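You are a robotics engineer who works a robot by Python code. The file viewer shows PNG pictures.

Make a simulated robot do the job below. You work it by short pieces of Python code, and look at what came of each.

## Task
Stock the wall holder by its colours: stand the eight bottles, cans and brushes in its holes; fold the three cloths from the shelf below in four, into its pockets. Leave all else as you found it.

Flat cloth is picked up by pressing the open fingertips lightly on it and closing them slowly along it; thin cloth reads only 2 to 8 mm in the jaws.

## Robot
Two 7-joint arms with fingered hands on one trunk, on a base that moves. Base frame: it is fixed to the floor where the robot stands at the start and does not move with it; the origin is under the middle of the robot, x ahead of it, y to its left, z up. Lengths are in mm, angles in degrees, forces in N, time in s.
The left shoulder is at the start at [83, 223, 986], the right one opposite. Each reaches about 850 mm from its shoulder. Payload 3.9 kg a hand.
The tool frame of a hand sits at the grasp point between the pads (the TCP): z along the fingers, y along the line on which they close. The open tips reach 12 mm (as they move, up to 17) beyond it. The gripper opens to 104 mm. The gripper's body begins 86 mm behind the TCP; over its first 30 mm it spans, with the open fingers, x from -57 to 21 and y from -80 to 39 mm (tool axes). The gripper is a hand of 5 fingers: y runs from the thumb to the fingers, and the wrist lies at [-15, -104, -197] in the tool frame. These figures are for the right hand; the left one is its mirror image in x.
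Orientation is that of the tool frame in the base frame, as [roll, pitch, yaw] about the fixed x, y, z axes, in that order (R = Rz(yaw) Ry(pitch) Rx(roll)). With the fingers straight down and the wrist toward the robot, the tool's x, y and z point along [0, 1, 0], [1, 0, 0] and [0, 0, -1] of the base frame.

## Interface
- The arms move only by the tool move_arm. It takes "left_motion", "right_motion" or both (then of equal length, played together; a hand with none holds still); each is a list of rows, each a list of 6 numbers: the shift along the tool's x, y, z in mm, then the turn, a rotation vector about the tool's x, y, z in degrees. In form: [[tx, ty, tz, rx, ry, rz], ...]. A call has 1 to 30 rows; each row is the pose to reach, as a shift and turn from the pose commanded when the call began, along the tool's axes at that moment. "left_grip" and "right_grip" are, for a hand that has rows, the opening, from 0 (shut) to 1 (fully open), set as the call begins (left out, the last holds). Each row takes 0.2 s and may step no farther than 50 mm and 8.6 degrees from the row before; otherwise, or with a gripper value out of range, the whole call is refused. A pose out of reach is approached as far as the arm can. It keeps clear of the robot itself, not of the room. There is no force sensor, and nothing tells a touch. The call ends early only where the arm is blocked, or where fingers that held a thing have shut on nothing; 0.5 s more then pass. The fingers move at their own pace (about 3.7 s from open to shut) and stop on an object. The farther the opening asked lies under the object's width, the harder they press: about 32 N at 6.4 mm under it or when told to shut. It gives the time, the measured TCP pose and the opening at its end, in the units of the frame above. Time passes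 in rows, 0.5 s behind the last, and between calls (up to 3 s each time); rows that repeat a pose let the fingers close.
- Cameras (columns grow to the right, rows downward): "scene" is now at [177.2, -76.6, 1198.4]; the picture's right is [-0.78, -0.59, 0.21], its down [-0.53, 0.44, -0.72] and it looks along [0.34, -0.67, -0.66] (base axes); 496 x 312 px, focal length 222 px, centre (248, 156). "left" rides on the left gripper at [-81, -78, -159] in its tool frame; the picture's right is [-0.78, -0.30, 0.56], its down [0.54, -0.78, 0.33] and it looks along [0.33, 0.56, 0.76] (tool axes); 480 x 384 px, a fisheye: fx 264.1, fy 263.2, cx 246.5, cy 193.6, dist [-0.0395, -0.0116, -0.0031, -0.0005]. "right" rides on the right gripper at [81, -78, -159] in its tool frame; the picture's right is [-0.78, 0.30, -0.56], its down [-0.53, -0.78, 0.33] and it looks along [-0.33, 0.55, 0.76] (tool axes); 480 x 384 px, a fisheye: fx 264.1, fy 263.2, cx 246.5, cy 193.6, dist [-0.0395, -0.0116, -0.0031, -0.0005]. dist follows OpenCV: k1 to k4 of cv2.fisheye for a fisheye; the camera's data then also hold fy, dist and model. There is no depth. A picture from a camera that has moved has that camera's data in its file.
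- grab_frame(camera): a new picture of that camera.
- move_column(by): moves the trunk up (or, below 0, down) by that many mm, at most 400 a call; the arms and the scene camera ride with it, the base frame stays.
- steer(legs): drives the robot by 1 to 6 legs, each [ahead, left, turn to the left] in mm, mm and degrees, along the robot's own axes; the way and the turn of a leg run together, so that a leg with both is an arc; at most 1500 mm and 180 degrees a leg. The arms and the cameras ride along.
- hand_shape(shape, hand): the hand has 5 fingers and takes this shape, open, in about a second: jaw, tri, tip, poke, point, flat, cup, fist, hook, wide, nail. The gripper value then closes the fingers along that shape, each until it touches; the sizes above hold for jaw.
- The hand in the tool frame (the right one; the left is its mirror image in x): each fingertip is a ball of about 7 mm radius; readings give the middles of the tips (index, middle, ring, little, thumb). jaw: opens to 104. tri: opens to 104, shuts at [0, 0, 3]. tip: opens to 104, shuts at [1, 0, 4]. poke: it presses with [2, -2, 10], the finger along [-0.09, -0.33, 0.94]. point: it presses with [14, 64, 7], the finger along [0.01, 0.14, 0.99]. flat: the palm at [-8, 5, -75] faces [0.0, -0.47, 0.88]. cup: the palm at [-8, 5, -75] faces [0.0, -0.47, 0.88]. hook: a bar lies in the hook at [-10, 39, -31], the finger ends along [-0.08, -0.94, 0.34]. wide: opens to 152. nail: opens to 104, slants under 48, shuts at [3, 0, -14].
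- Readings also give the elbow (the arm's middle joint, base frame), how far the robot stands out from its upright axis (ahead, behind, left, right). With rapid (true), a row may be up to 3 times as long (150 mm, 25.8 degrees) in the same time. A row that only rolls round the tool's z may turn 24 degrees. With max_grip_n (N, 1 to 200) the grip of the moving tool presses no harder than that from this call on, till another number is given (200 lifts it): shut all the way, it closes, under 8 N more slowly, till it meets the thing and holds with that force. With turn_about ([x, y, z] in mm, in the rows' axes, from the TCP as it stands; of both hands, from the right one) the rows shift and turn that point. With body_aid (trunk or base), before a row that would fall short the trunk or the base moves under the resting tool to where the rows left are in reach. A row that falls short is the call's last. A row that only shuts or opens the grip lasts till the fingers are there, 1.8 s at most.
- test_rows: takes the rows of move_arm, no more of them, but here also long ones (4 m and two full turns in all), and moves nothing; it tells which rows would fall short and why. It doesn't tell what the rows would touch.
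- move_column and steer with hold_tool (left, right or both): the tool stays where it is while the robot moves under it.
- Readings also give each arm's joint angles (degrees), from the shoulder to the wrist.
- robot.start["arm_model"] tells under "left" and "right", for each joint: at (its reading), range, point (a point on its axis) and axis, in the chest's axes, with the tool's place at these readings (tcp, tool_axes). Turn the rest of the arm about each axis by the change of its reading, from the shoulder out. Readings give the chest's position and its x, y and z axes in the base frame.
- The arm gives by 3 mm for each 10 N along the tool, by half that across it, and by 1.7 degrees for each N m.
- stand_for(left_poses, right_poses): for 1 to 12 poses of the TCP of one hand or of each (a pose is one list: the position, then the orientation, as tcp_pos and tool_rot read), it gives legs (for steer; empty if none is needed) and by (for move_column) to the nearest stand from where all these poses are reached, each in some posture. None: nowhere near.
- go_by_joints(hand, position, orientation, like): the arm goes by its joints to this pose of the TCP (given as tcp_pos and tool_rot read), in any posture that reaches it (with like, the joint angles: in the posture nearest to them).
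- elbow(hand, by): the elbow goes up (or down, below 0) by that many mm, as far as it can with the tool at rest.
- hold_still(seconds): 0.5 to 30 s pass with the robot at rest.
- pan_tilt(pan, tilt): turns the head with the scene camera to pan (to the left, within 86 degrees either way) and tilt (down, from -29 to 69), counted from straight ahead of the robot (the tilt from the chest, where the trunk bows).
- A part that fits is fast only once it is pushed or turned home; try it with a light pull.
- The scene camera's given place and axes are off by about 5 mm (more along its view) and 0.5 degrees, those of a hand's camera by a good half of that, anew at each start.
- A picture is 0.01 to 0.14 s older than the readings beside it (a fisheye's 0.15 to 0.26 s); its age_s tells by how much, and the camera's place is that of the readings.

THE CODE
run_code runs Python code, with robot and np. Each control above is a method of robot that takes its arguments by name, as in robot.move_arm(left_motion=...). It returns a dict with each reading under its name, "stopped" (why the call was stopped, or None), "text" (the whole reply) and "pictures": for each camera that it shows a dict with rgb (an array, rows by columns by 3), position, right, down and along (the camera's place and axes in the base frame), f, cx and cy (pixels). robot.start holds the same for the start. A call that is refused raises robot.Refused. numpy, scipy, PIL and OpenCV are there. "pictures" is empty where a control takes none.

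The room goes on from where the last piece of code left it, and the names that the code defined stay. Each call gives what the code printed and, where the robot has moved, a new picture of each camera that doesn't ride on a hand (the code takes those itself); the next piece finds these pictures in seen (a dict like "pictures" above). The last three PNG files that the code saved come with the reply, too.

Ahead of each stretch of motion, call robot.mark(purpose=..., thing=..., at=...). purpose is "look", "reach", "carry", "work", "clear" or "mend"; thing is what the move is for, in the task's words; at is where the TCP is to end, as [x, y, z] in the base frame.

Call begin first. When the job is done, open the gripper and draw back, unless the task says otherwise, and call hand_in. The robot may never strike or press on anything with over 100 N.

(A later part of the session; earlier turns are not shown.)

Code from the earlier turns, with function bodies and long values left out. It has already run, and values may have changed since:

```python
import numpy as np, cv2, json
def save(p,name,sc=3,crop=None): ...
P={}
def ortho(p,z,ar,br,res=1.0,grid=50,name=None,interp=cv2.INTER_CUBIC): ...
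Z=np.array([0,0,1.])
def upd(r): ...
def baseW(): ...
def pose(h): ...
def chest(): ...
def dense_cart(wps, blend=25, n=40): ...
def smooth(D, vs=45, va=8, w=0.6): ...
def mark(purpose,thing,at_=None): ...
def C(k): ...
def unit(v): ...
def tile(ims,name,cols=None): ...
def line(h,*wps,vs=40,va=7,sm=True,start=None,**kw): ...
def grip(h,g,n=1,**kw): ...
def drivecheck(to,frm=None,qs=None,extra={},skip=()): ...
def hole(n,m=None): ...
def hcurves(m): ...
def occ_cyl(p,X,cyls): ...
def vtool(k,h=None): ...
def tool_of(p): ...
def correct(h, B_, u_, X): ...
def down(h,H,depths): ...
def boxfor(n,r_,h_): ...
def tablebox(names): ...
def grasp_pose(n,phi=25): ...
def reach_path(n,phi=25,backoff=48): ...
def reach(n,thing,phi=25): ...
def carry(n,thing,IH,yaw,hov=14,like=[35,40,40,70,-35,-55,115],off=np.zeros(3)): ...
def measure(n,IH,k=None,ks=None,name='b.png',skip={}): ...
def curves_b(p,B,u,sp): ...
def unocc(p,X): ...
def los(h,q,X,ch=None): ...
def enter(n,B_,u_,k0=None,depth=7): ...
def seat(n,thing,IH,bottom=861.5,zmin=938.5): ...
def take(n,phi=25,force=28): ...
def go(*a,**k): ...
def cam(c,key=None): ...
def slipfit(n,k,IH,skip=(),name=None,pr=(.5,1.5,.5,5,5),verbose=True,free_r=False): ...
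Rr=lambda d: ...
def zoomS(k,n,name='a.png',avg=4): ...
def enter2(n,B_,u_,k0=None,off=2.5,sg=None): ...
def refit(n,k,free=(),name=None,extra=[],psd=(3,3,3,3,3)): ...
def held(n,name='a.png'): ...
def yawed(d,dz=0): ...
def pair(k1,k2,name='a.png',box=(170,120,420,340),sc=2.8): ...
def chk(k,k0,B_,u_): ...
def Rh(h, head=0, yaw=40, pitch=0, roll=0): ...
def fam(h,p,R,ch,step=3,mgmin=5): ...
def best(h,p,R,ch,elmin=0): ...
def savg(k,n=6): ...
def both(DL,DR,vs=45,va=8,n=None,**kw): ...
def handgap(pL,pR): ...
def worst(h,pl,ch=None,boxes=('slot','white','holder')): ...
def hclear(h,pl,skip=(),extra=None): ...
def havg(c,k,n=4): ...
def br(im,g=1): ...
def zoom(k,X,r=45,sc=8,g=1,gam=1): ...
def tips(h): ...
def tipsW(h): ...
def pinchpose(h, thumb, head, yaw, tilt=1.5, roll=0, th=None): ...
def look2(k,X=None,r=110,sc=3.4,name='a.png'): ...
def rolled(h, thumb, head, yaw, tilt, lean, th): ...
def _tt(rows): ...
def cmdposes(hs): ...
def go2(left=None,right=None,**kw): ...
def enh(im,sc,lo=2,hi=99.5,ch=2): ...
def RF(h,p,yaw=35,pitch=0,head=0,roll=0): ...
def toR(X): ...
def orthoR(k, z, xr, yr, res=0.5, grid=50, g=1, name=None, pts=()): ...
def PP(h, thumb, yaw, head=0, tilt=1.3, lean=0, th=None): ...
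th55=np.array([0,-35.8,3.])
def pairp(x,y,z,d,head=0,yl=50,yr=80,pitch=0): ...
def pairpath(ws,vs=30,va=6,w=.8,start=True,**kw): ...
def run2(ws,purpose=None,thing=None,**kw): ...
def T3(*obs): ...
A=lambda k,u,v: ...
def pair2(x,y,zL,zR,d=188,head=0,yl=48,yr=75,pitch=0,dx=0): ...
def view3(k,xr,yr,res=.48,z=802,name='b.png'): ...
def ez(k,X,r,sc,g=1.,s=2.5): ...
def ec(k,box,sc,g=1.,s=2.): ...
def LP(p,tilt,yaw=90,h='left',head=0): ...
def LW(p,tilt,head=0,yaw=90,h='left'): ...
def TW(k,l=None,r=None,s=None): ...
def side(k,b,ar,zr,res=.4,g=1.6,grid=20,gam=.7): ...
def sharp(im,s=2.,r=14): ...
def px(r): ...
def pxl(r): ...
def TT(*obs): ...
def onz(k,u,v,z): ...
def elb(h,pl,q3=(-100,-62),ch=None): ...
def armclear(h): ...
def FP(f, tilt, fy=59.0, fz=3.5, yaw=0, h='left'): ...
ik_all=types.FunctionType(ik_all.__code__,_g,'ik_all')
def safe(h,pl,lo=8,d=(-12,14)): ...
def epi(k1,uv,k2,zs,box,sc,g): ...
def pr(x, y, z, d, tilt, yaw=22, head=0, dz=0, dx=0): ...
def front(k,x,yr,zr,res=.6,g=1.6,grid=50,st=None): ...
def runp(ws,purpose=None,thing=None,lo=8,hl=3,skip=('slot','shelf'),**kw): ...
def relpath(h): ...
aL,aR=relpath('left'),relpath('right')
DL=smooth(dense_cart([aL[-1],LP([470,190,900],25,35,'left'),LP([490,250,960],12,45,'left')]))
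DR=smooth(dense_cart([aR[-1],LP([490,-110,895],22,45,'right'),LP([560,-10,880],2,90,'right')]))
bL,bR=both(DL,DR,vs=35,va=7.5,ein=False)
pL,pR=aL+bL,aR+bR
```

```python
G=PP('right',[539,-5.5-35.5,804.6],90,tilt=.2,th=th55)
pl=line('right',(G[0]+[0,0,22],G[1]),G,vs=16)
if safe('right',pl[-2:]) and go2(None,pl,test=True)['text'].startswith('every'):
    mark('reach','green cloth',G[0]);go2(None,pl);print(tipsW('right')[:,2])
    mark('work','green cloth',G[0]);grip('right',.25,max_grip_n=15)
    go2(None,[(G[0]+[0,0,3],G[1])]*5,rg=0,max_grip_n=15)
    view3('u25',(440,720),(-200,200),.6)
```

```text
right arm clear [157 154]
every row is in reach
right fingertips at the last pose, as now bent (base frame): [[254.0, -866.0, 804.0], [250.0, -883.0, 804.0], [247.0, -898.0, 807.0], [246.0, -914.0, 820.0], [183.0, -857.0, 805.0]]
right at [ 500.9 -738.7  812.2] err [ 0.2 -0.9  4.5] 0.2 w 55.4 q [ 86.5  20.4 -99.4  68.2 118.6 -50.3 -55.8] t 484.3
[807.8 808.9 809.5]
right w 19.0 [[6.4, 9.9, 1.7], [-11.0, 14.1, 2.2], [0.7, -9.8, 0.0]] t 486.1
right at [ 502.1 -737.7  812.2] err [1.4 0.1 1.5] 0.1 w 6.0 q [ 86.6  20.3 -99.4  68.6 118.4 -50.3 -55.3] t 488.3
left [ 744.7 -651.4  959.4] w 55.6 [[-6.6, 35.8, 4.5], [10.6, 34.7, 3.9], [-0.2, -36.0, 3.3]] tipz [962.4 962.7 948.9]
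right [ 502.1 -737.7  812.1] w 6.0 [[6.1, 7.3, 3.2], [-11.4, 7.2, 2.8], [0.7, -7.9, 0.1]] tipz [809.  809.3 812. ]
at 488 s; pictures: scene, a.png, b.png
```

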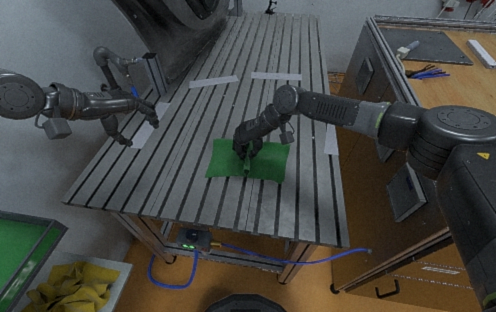

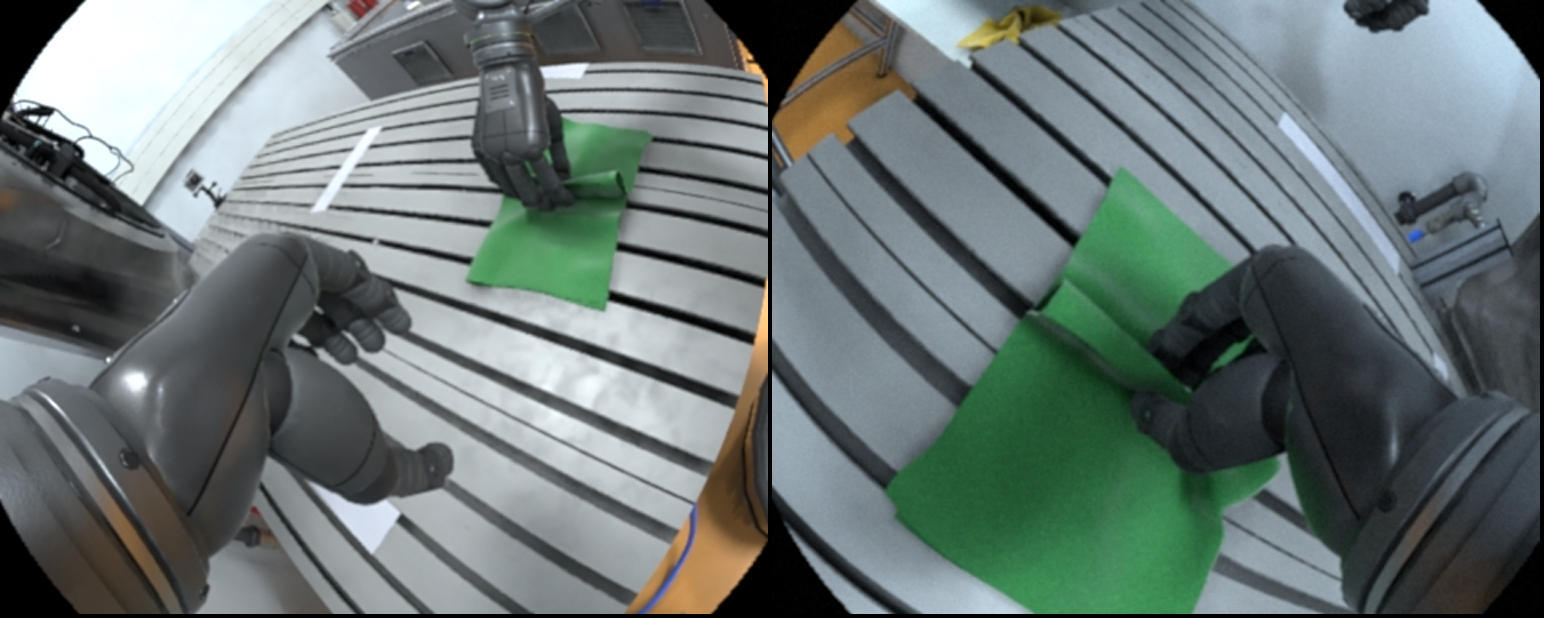

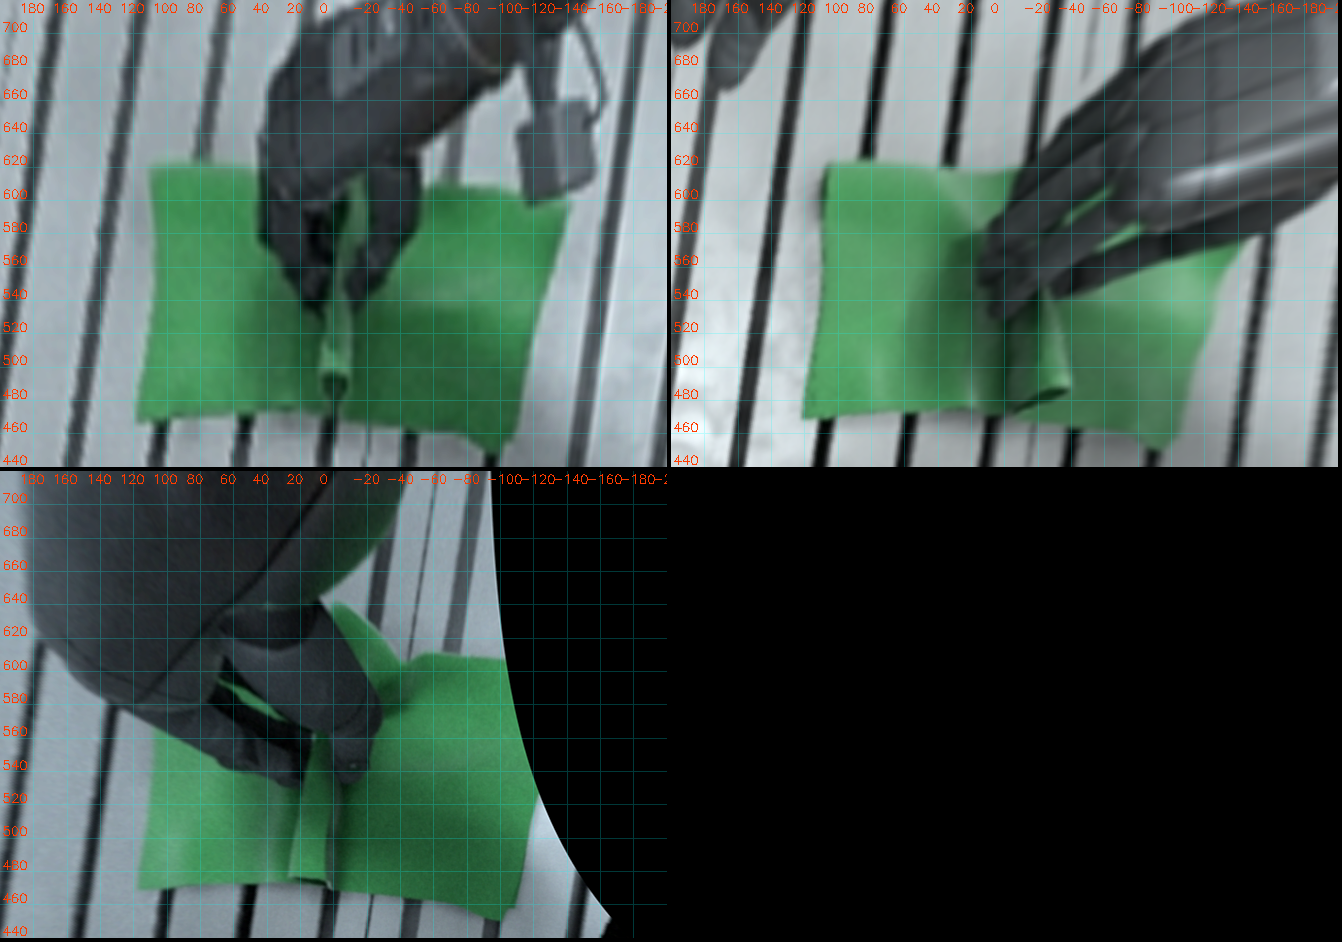

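```python
DR=smooth(dense_cart([pose('right'),LP([540,-5,900],1,90,'right'),LP([560,-15,975],4,80,'right'),LP([640,-90,1060],14,8,'right')]))
DL=dense_cart([pose('left'),LP([470,250,1040],10,45,'left')])
pL,pR=both(DL,DR,vs=26,va=7)
print(len(pL),handgap(pL,pR).min(),hclear('left',pL).min(),hclear('right',pR,skip=('slot',)).min())
if safe('left',pL[::4]) and safe('right',pR[::2]) and go2(pL,pR,test=True)['text'].startswith('every'):
    mark('work','green cloth',pR[-1][0]);go2(pL,pR)
    look2('u26');savg('u26');save(br(P['u26']['rgb'],1.5),'b.png',3)
    lg=drivecheck((320,-144,-8))
```

```text
19 165 141 229
left arm clear [209 221 233 244 254]
right arm clear [167 211 260 296 313 324 331 336 338 338]
every row is in reach
left fingertips at the last pose, as now bent (base frame): [[449.0, -862.0, 1042.0], [459.0, -876.0, 1042.0], [468.0, -889.0, 1045.0], [477.0, -903.0, 1058.0], [511.0, -829.0, 1031.0]]
right fingertips at the last pose, as now bent (base frame): [[122.0, -955.0, 1058.0], [104.0, -953.0, 1059.0], [87.0, -949.0, 1061.0], [72.0, -946.0, 1074.0], [117.0, -939.0, 1058.0]]
left at [ 742.9 -632.  1040.2] err [-0.2  0.2  0.2] 0.2 w 55.6 q [ 131.    72.2 -116.7  112.7  109.7  -47.    -9. ] t 492.8
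right at [ 431.7 -850.8 1060.6] err [ 0.2 -0.6  0.6] 0.3 w 1.3 q [ 127.6   24.9 -122.    88.6   72.9  -46.    68.5] t 492.8
left [ 741.8 -631.4 1040. ] w 55.6 [[-6.6, 35.8, 4.5], [10.6, 34.7, 3.9], [-0.2, -36.0, 3.3]] tipz [1041.8 1042.1 1030.5]
right [ 432.4 -849.4 1060. ] w 1.3 [[7.0, 6.5, 4.4], [-11.1, 6.2, 3.6], [1.4, -8.7, 1.3]] tipz [1057.2 1058.  1056.6]
leg [-126.7, -35.4, 73.6] min clear L,R,base,torso [127. 124.  48.  13.] at [ 4 12  0  2]
at 494 s; pictures: scene, a.png, b.png
```

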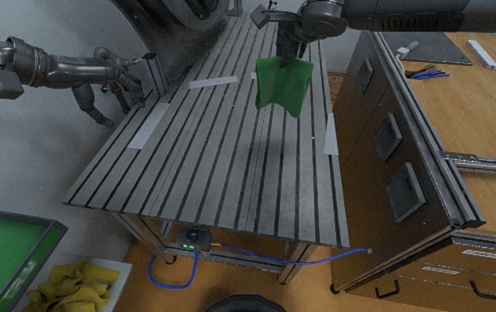

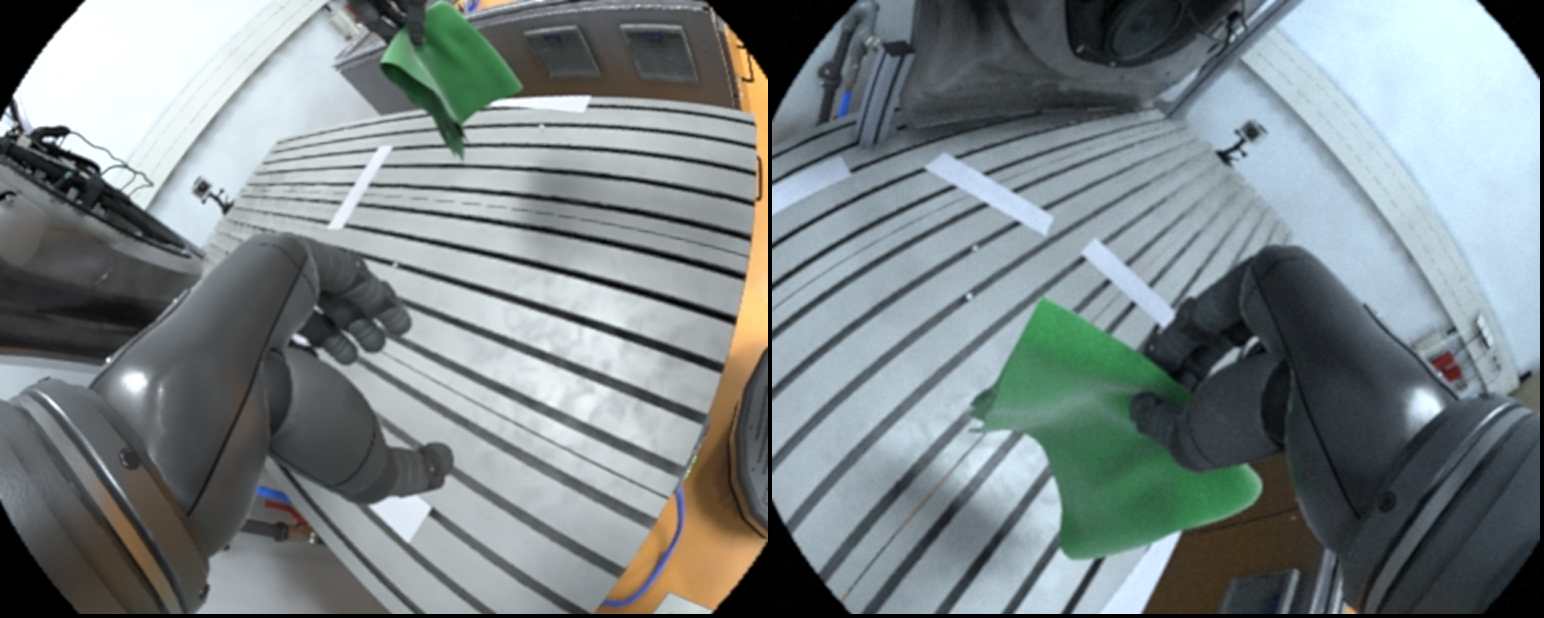

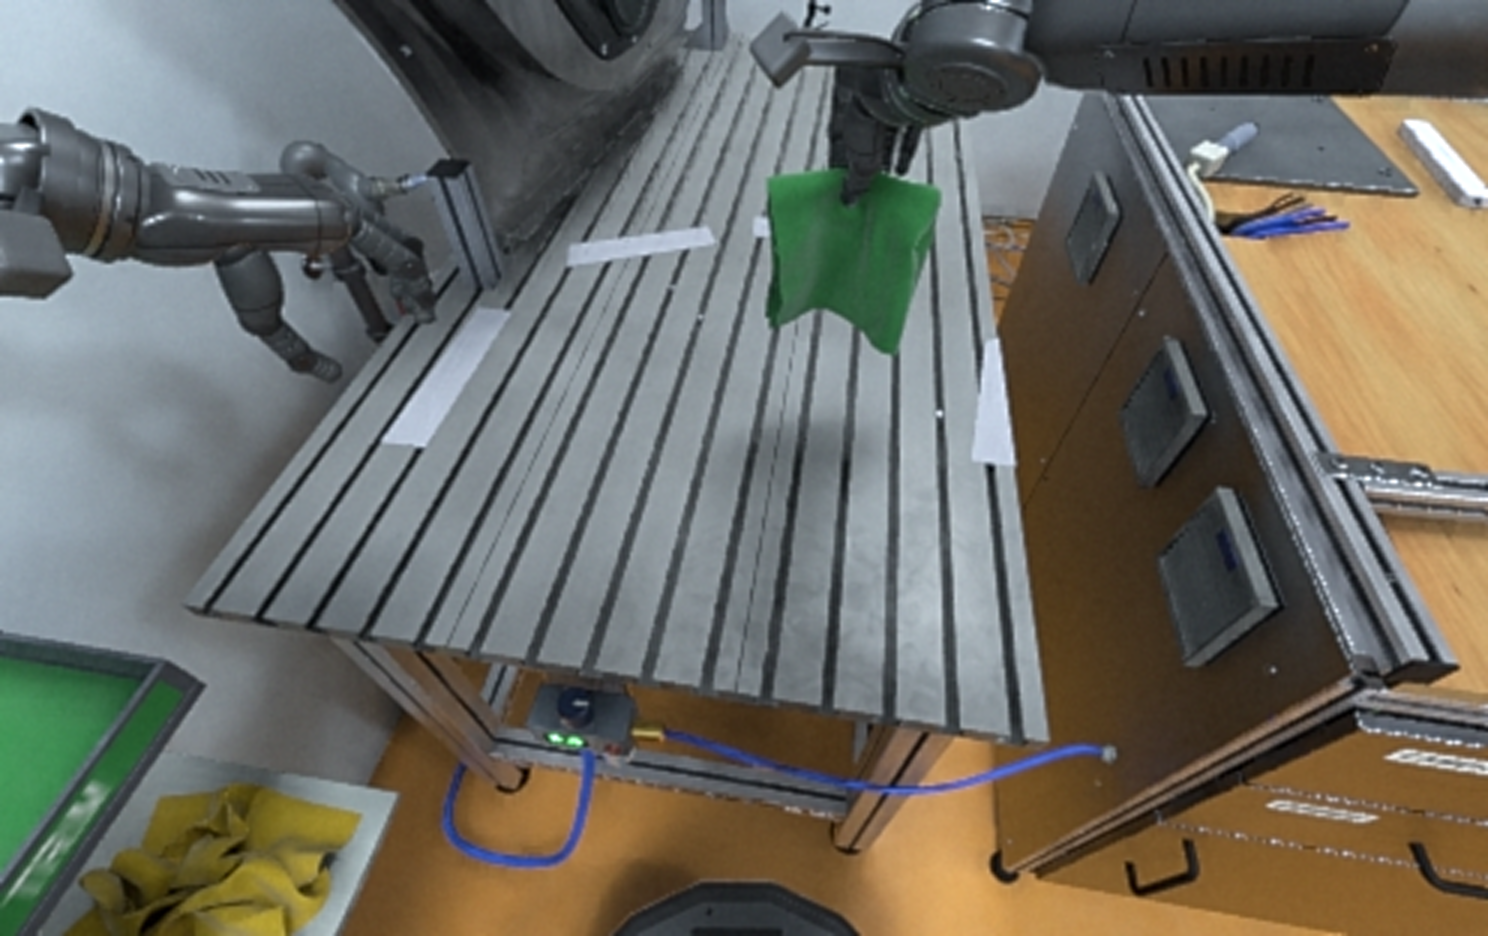

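```python
mark('carry','green cloth',(905,-334,903));upd(robot.steer(legs=[lg]));print(baseW())
look2('u27');savg('u27');save(br(P['u27']['rgb'],1.5),'b.png',3)
for q in('u27','lu27','ru27'):P[q]['bw']=baseW()
```

```text
[ 319.2 -146.4   -7.8]
left [ 813.8   39.7 1040.2] w 55.6 [[-6.6, 35.8, 4.5], [10.6, 34.7, 3.9], [-0.2, -36.0, 3.3]] tipz [1042.  1042.4 1030.6]
right [ 937.  -319.6 1060.5] w 1.3 [[7.0, 6.5, 4.4], [-11.1, 6.2, 3.6], [1.4, -8.7, 1.3]] tipz [1057.8 1058.5 1057.2]
at 498 s; pictures: scene, a.png, b.png
```

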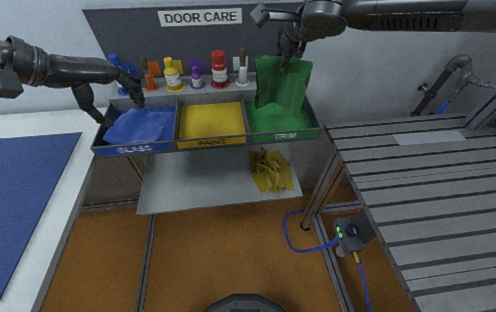

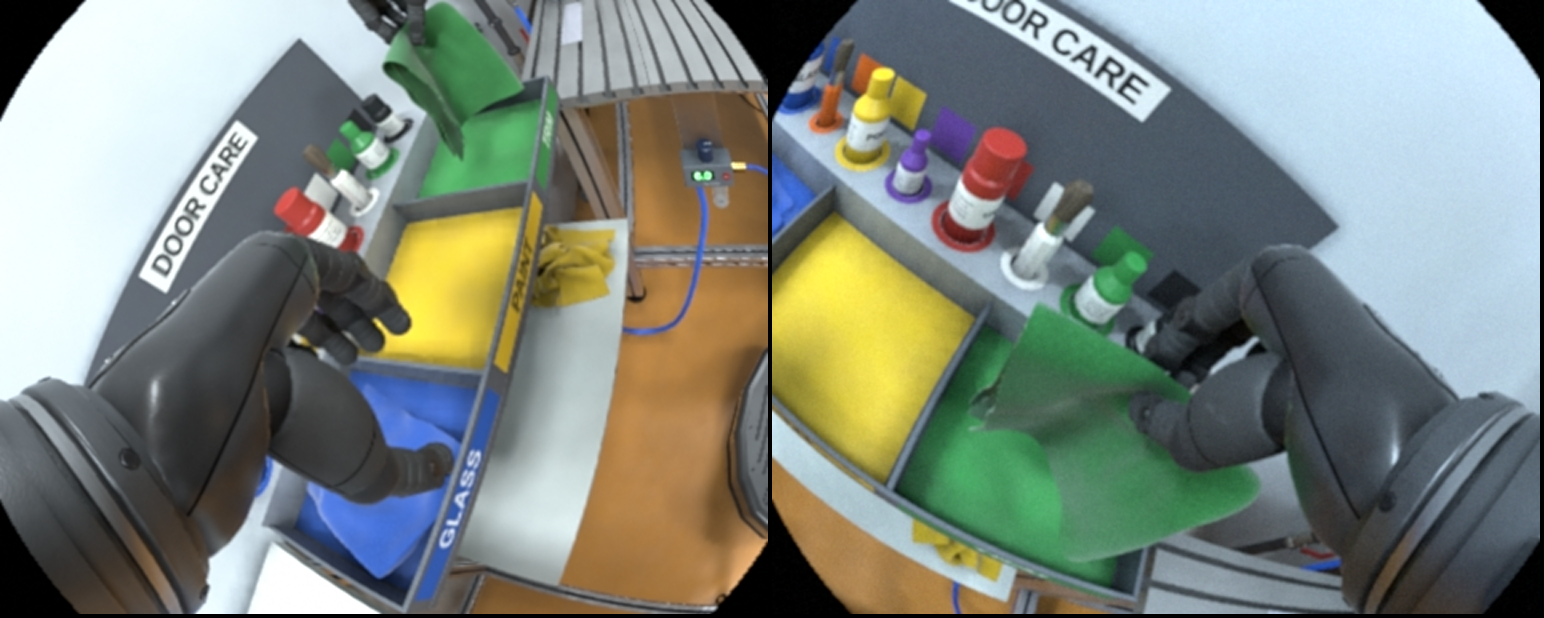

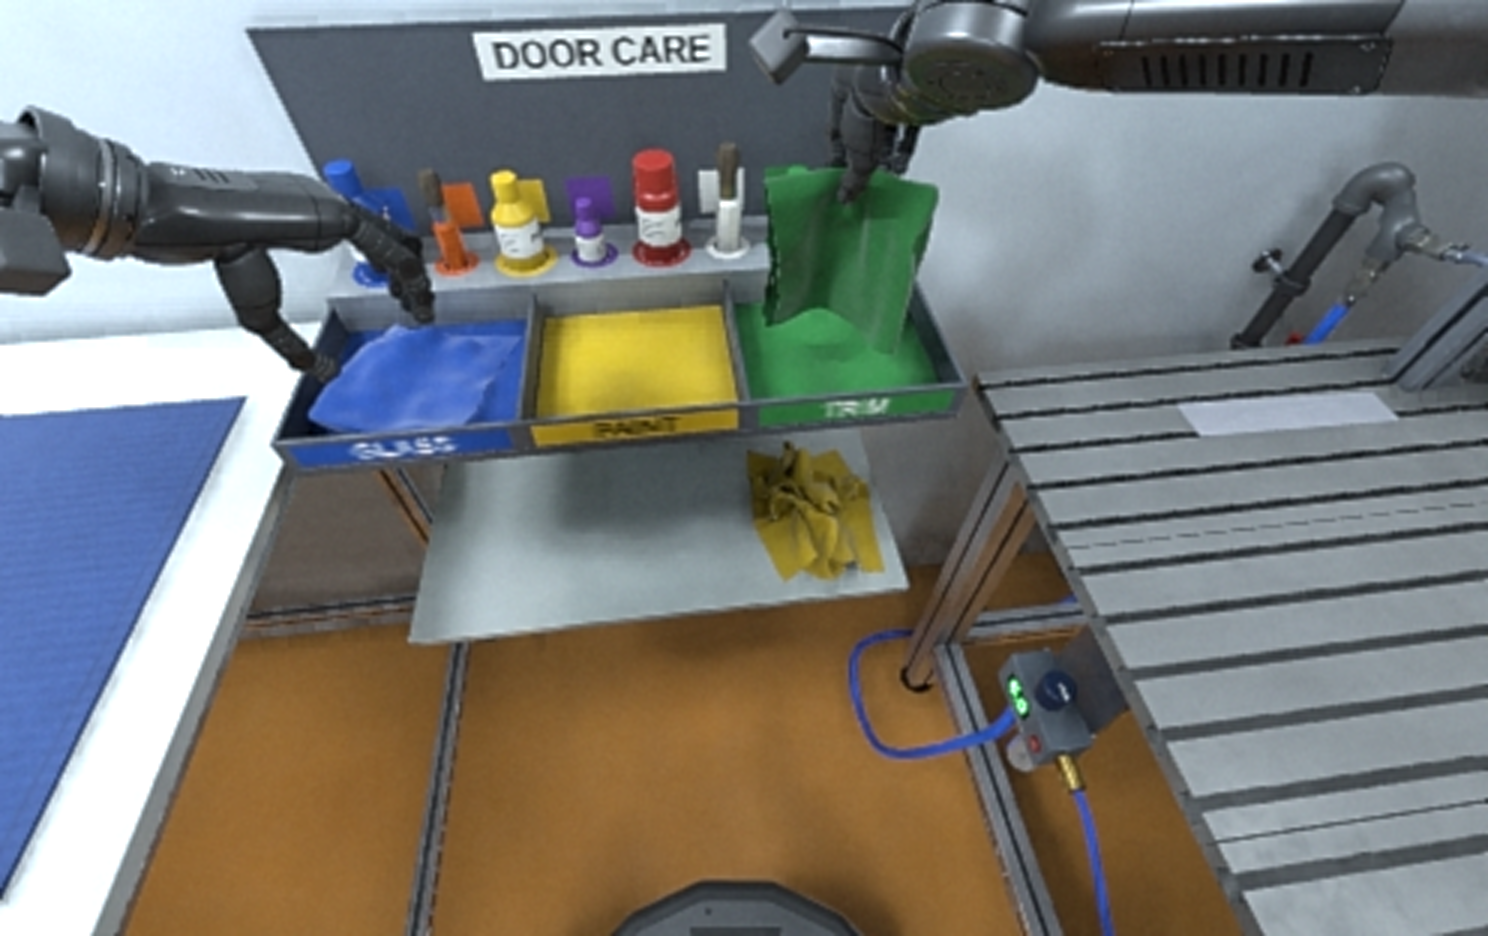

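```python
print('div front',TW('u27',(531,178),(890,490),(748,404)))
print('div back',TW('u27',(398,206),(990,302),(728,283)))
print('FR top',TW('u27',(553,77),(1143,600),(968,381)))
print('crease L',TW('u27',(385,64),(1036,306),(768,180)),'crease R',TW('u27',(440,3),(1260,488),(936,188)))
print('bot L',TW('u27',(461,159),(973,425),(770,326)),'bot R',TW('u27',(524,89),(1066,558),(888,351)))
print(pose('right'))
tile([br(ortho(C('u27'),895,(820,1120),(-460,240),.6),1.5),sharp(br(ortho(C('u27'),562,(790,1110),(-460,240),.6),1.8))],'a.png',1)
havg('left','lu27',10);tile([ec('lu27',(225,0,345,110),7,1.1,1.5),ec('lu27',(320,130,400,205),9,1.2,1.5)],'b.png')
```

```text
div front (array([ 863., -229.,  892.]), [2.0, 2.1, 2.0])
div back (array([1057., -230.,  889.]), [2.8, 3.9, 1.7])
FR top (array([ 861., -446.,  889.]), [7.7, 4.4, 5.4])
crease L (array([ 937., -251., 1068.]), [0.8, 0.9, 1.3]) crease R (array([ 910., -385., 1067.]), [1.0, 1.2, 0.8])
bot L (array([ 942., -261.,  915.]), [3.9, 4.8, 1.0]) bot R (array([ 872., -357.,  930.]), [2.6, 1.7, 3.5])
(array([ 937. , -319.6, 1060.5]), array([[-0. ,  1. ,  0.2],
       [ 1. ,  0. ,  0. ],
       [ 0. ,  0.2, -1. ]]))
at 498 s; pictures: a.png, b.png
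```

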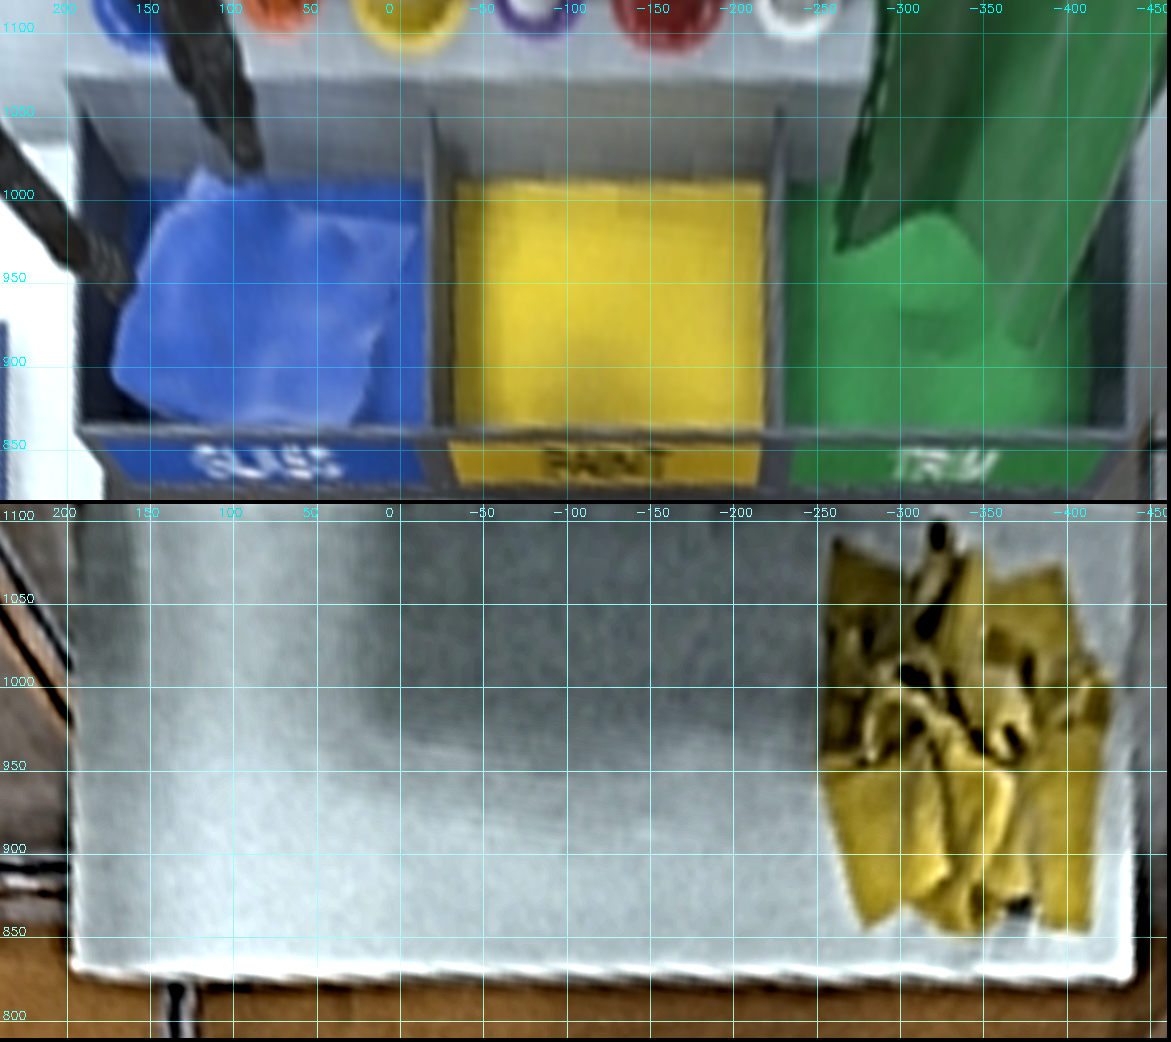

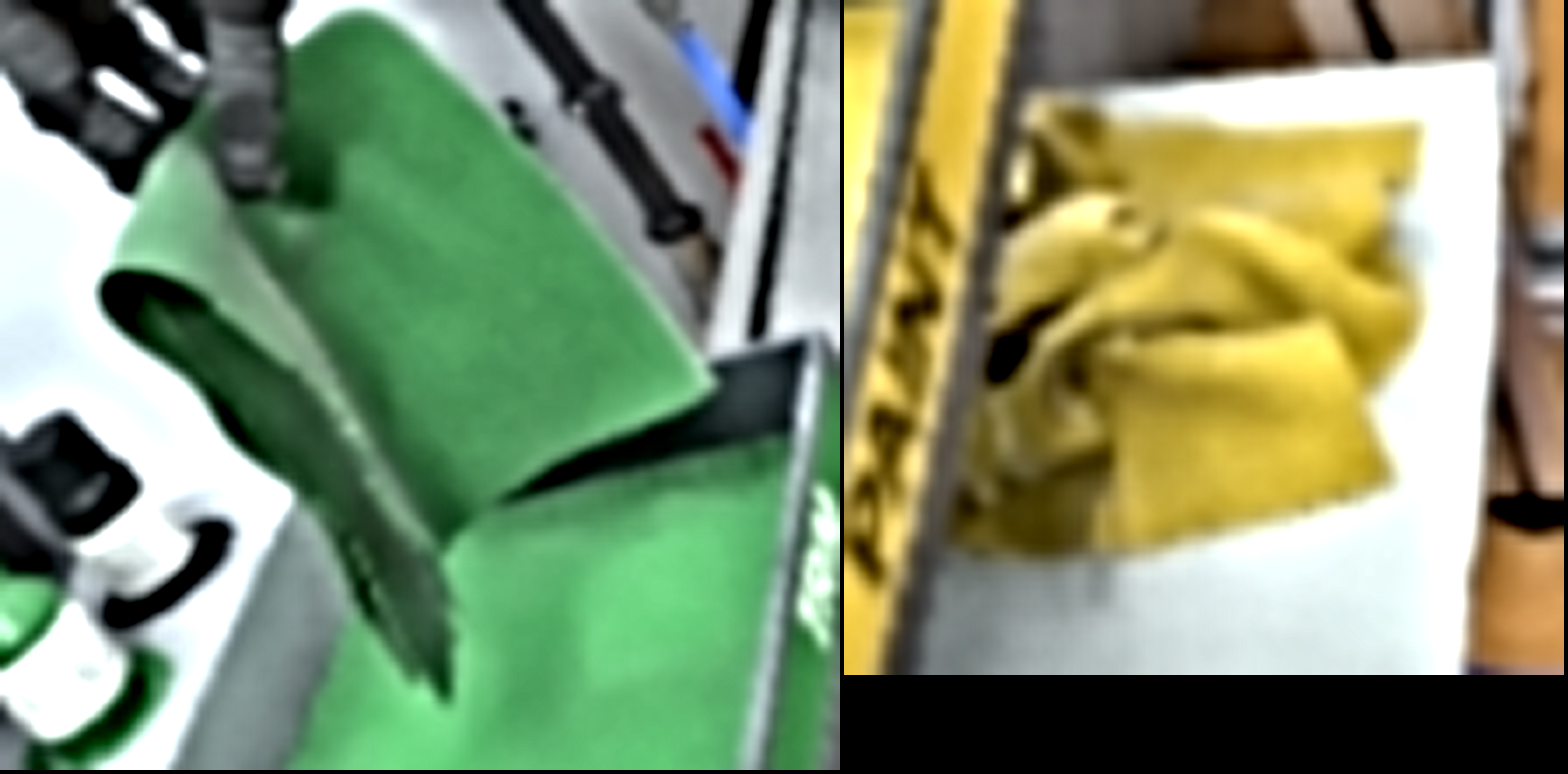

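```python
RW_=lambda p,t,y=0:LW(p,t,0,y,'right')
pl=line('right',RW_((1005,-330,1045),18,10),RW_((1032,-332,1010),22,15),vs=28,va=6)
pl+=line('right',RW_((1022,-332,992),24,15),RW_((975,-332,945),29,10),RW_((936,-332,915),34,4),start=pl[-1],vs=17,va=5)
print(len(pl),hclear('right',pl,skip=('holder',)).min())
if safe('right',pl[::2],d=(-10,30)) and go2(None,pl,test=True)['text'].startswith('every'):
    go2(None,pl);look2('u28');savg('u28');tile([ec('u28',(230,70,350,160),7,1.6),ec('lu28',(240,20,370,140),6,1.1)],'b.png')
```

```text
18 25
right arm clear [284 263 227 209 189 160 137 124 121]
every row is in reach
right fingertips at the last pose, as now bent (base frame): [[775.0, -627.0, 915.0], [770.0, -645.0, 915.0], [758.0, -659.0, 915.0], [749.0, -672.0, 926.0], [760.0, -629.0, 908.0]]
right at [ 936.3 -332.   914.6] err [ 0.3  0.  -0.4] 0.1 w 1.3 q [  88.7   38.1 -102.2  100.3    5.3  -49.5   93.2] t 502.3
left [ 813.8   39.5 1040.2] w 55.6 [[-6.6, 35.8, 4.5], [10.6, 34.7, 3.9], [-0.2, -36.0, 3.3]] tipz [1042.  1042.4 1030.6]
right [ 936.3 -331.7  914.1] w 1.3 [[7.2, 7.0, 3.6], [-11.1, 6.2, 3.6], [0.0, -7.9, 1.1]] tipz [915.  914.6 908.8]
at 502 s; pictures: scene, a.png, b.png
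```

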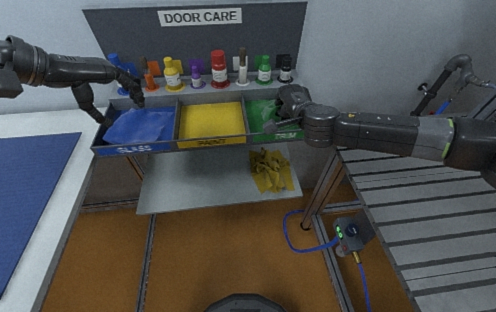

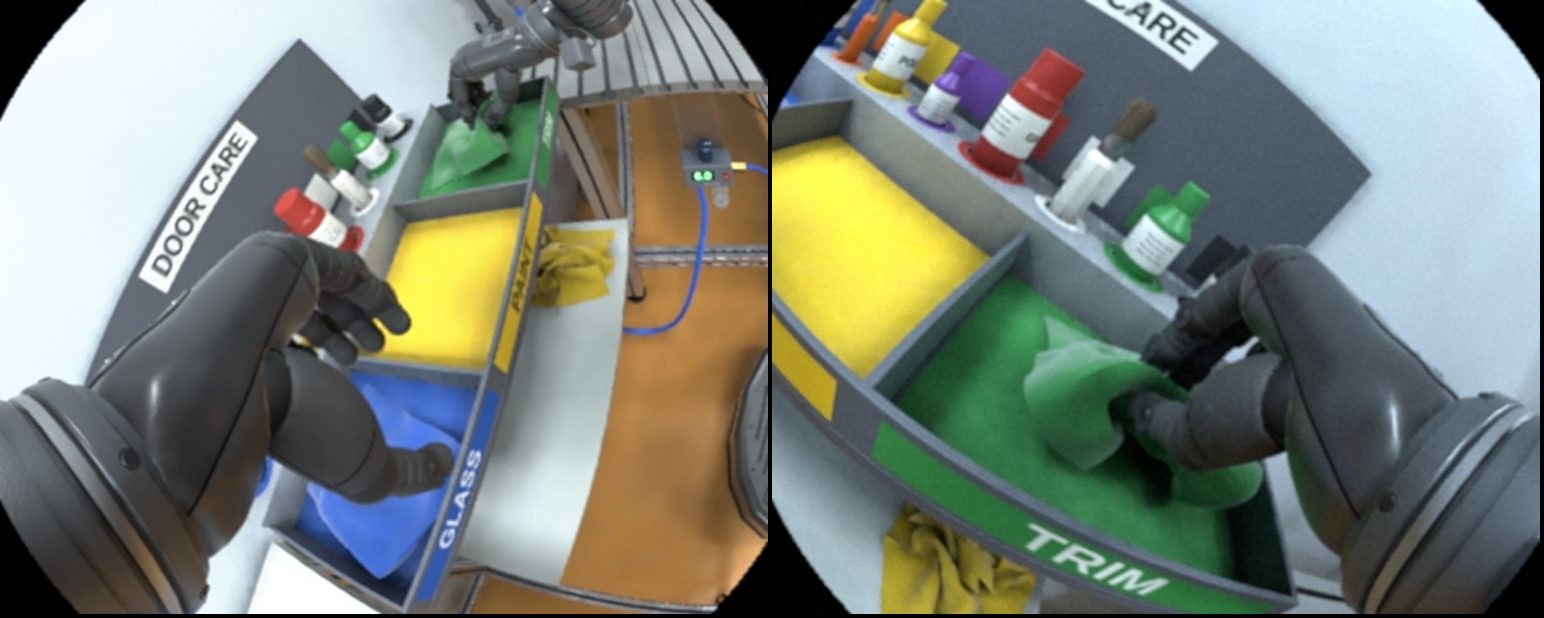

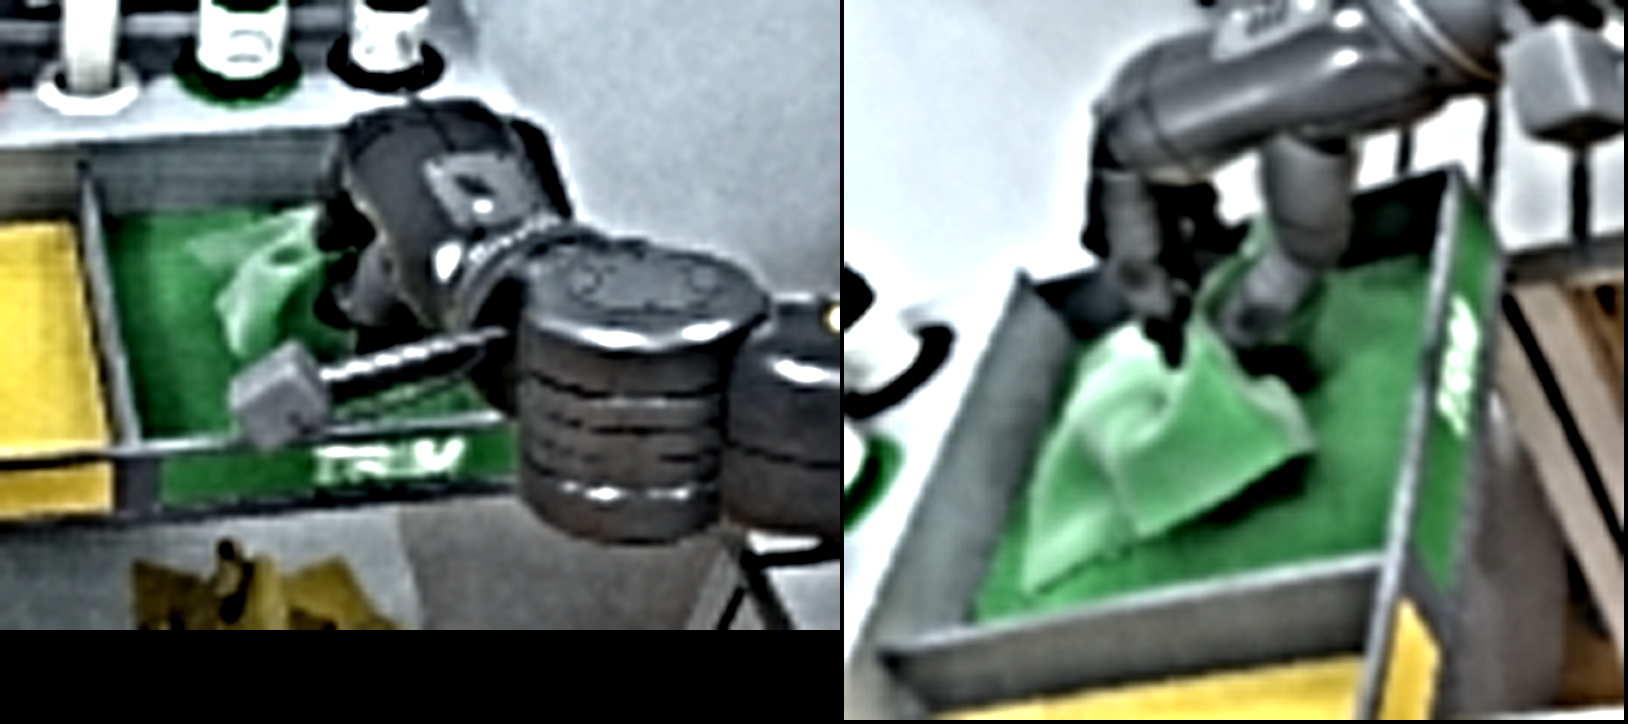

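```python
havg('right','ru28',12);havg('left','lu28',10)
print('crease L',TT(('ru28',*px((1085,468))),('lu28',317.7,94.7)))
print('free L',TT(('ru28',*px((1043,315))),('lu28',270,118)))
tile([ec('ru28',(140,170,330,340),6,1.9,2.5),ec('lu28',(255,40,345,130),8,1.1,2.5)],'a.png')
```

```text
crease L (array([ 927.1, -330. ,  854.7]), [1.1, 1.1])
free L (array([1026.8, -272.1,  864.1]), [1.7, 1.7])
at 502 s; pictures: a.png
```

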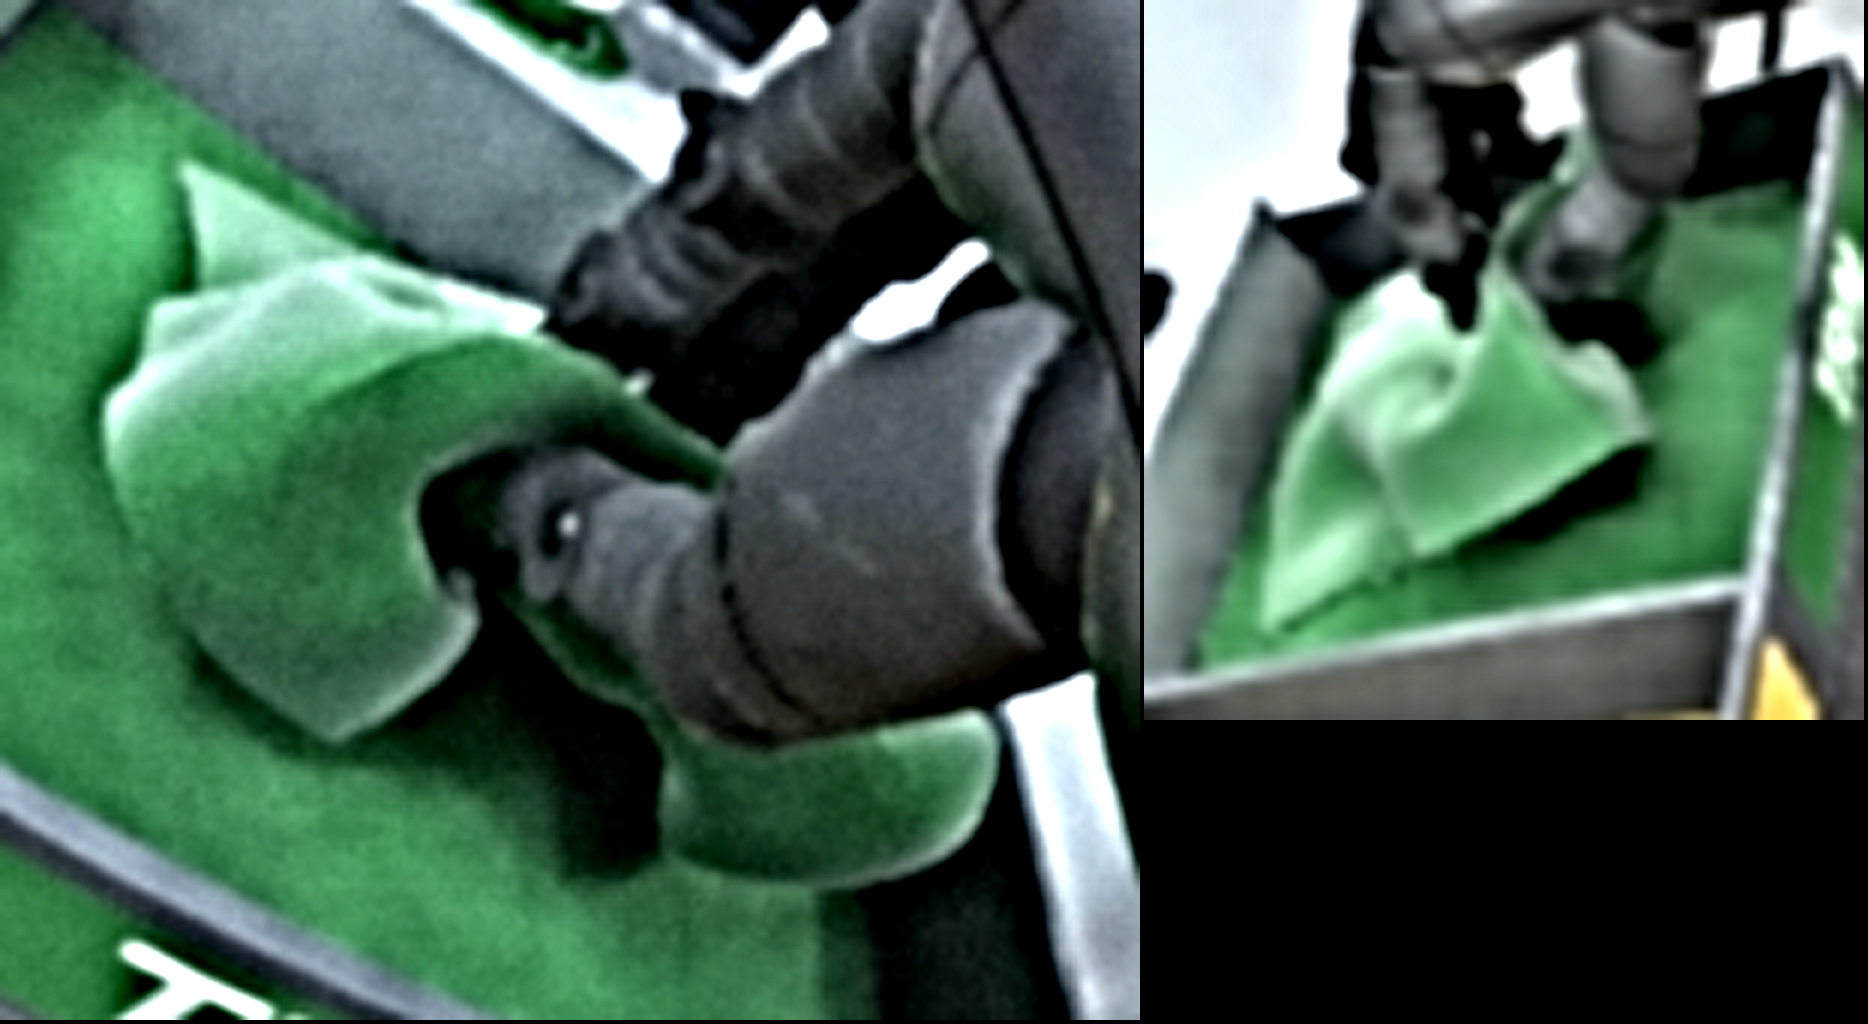

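```python
pl=line('right',RW_((929,-354,907),34,2),RW_((919,-356,897),34,0),RW_((916,-343,898),37,0),vs=7,va=3)
if safe('right',pl[::2]) and go2(None,pl,test=True)['text'].startswith('every'):
    go2(None,pl);havg('right','ru29',12);havg('left','lu29',10)
    tile([ec('ru29',(130,160,330,340),5.5,1.9,2.5),ec('lu29',(255,40,355,130),8,1.1,2.5)],'a.png')
```

```text
right arm clear [120 121 121 123 124]
every row is in reach
right fingertips at the last pose, as now bent (base frame): [[754.0, -632.0, 900.0], [747.0, -648.0, 899.0], [734.0, -662.0, 899.0], [724.0, -674.0, 909.0], [739.0, -633.0, 892.0]]
right at [ 916.1 -343.1  898.6] err [ 0.1 -0.1  0.6] 0.2 w 1.3 q [  84.3   39.7 -102.2  104.6   -3.4  -57.2   98.6] t 504.6
at 505 s; pictures: scene, a.png
```

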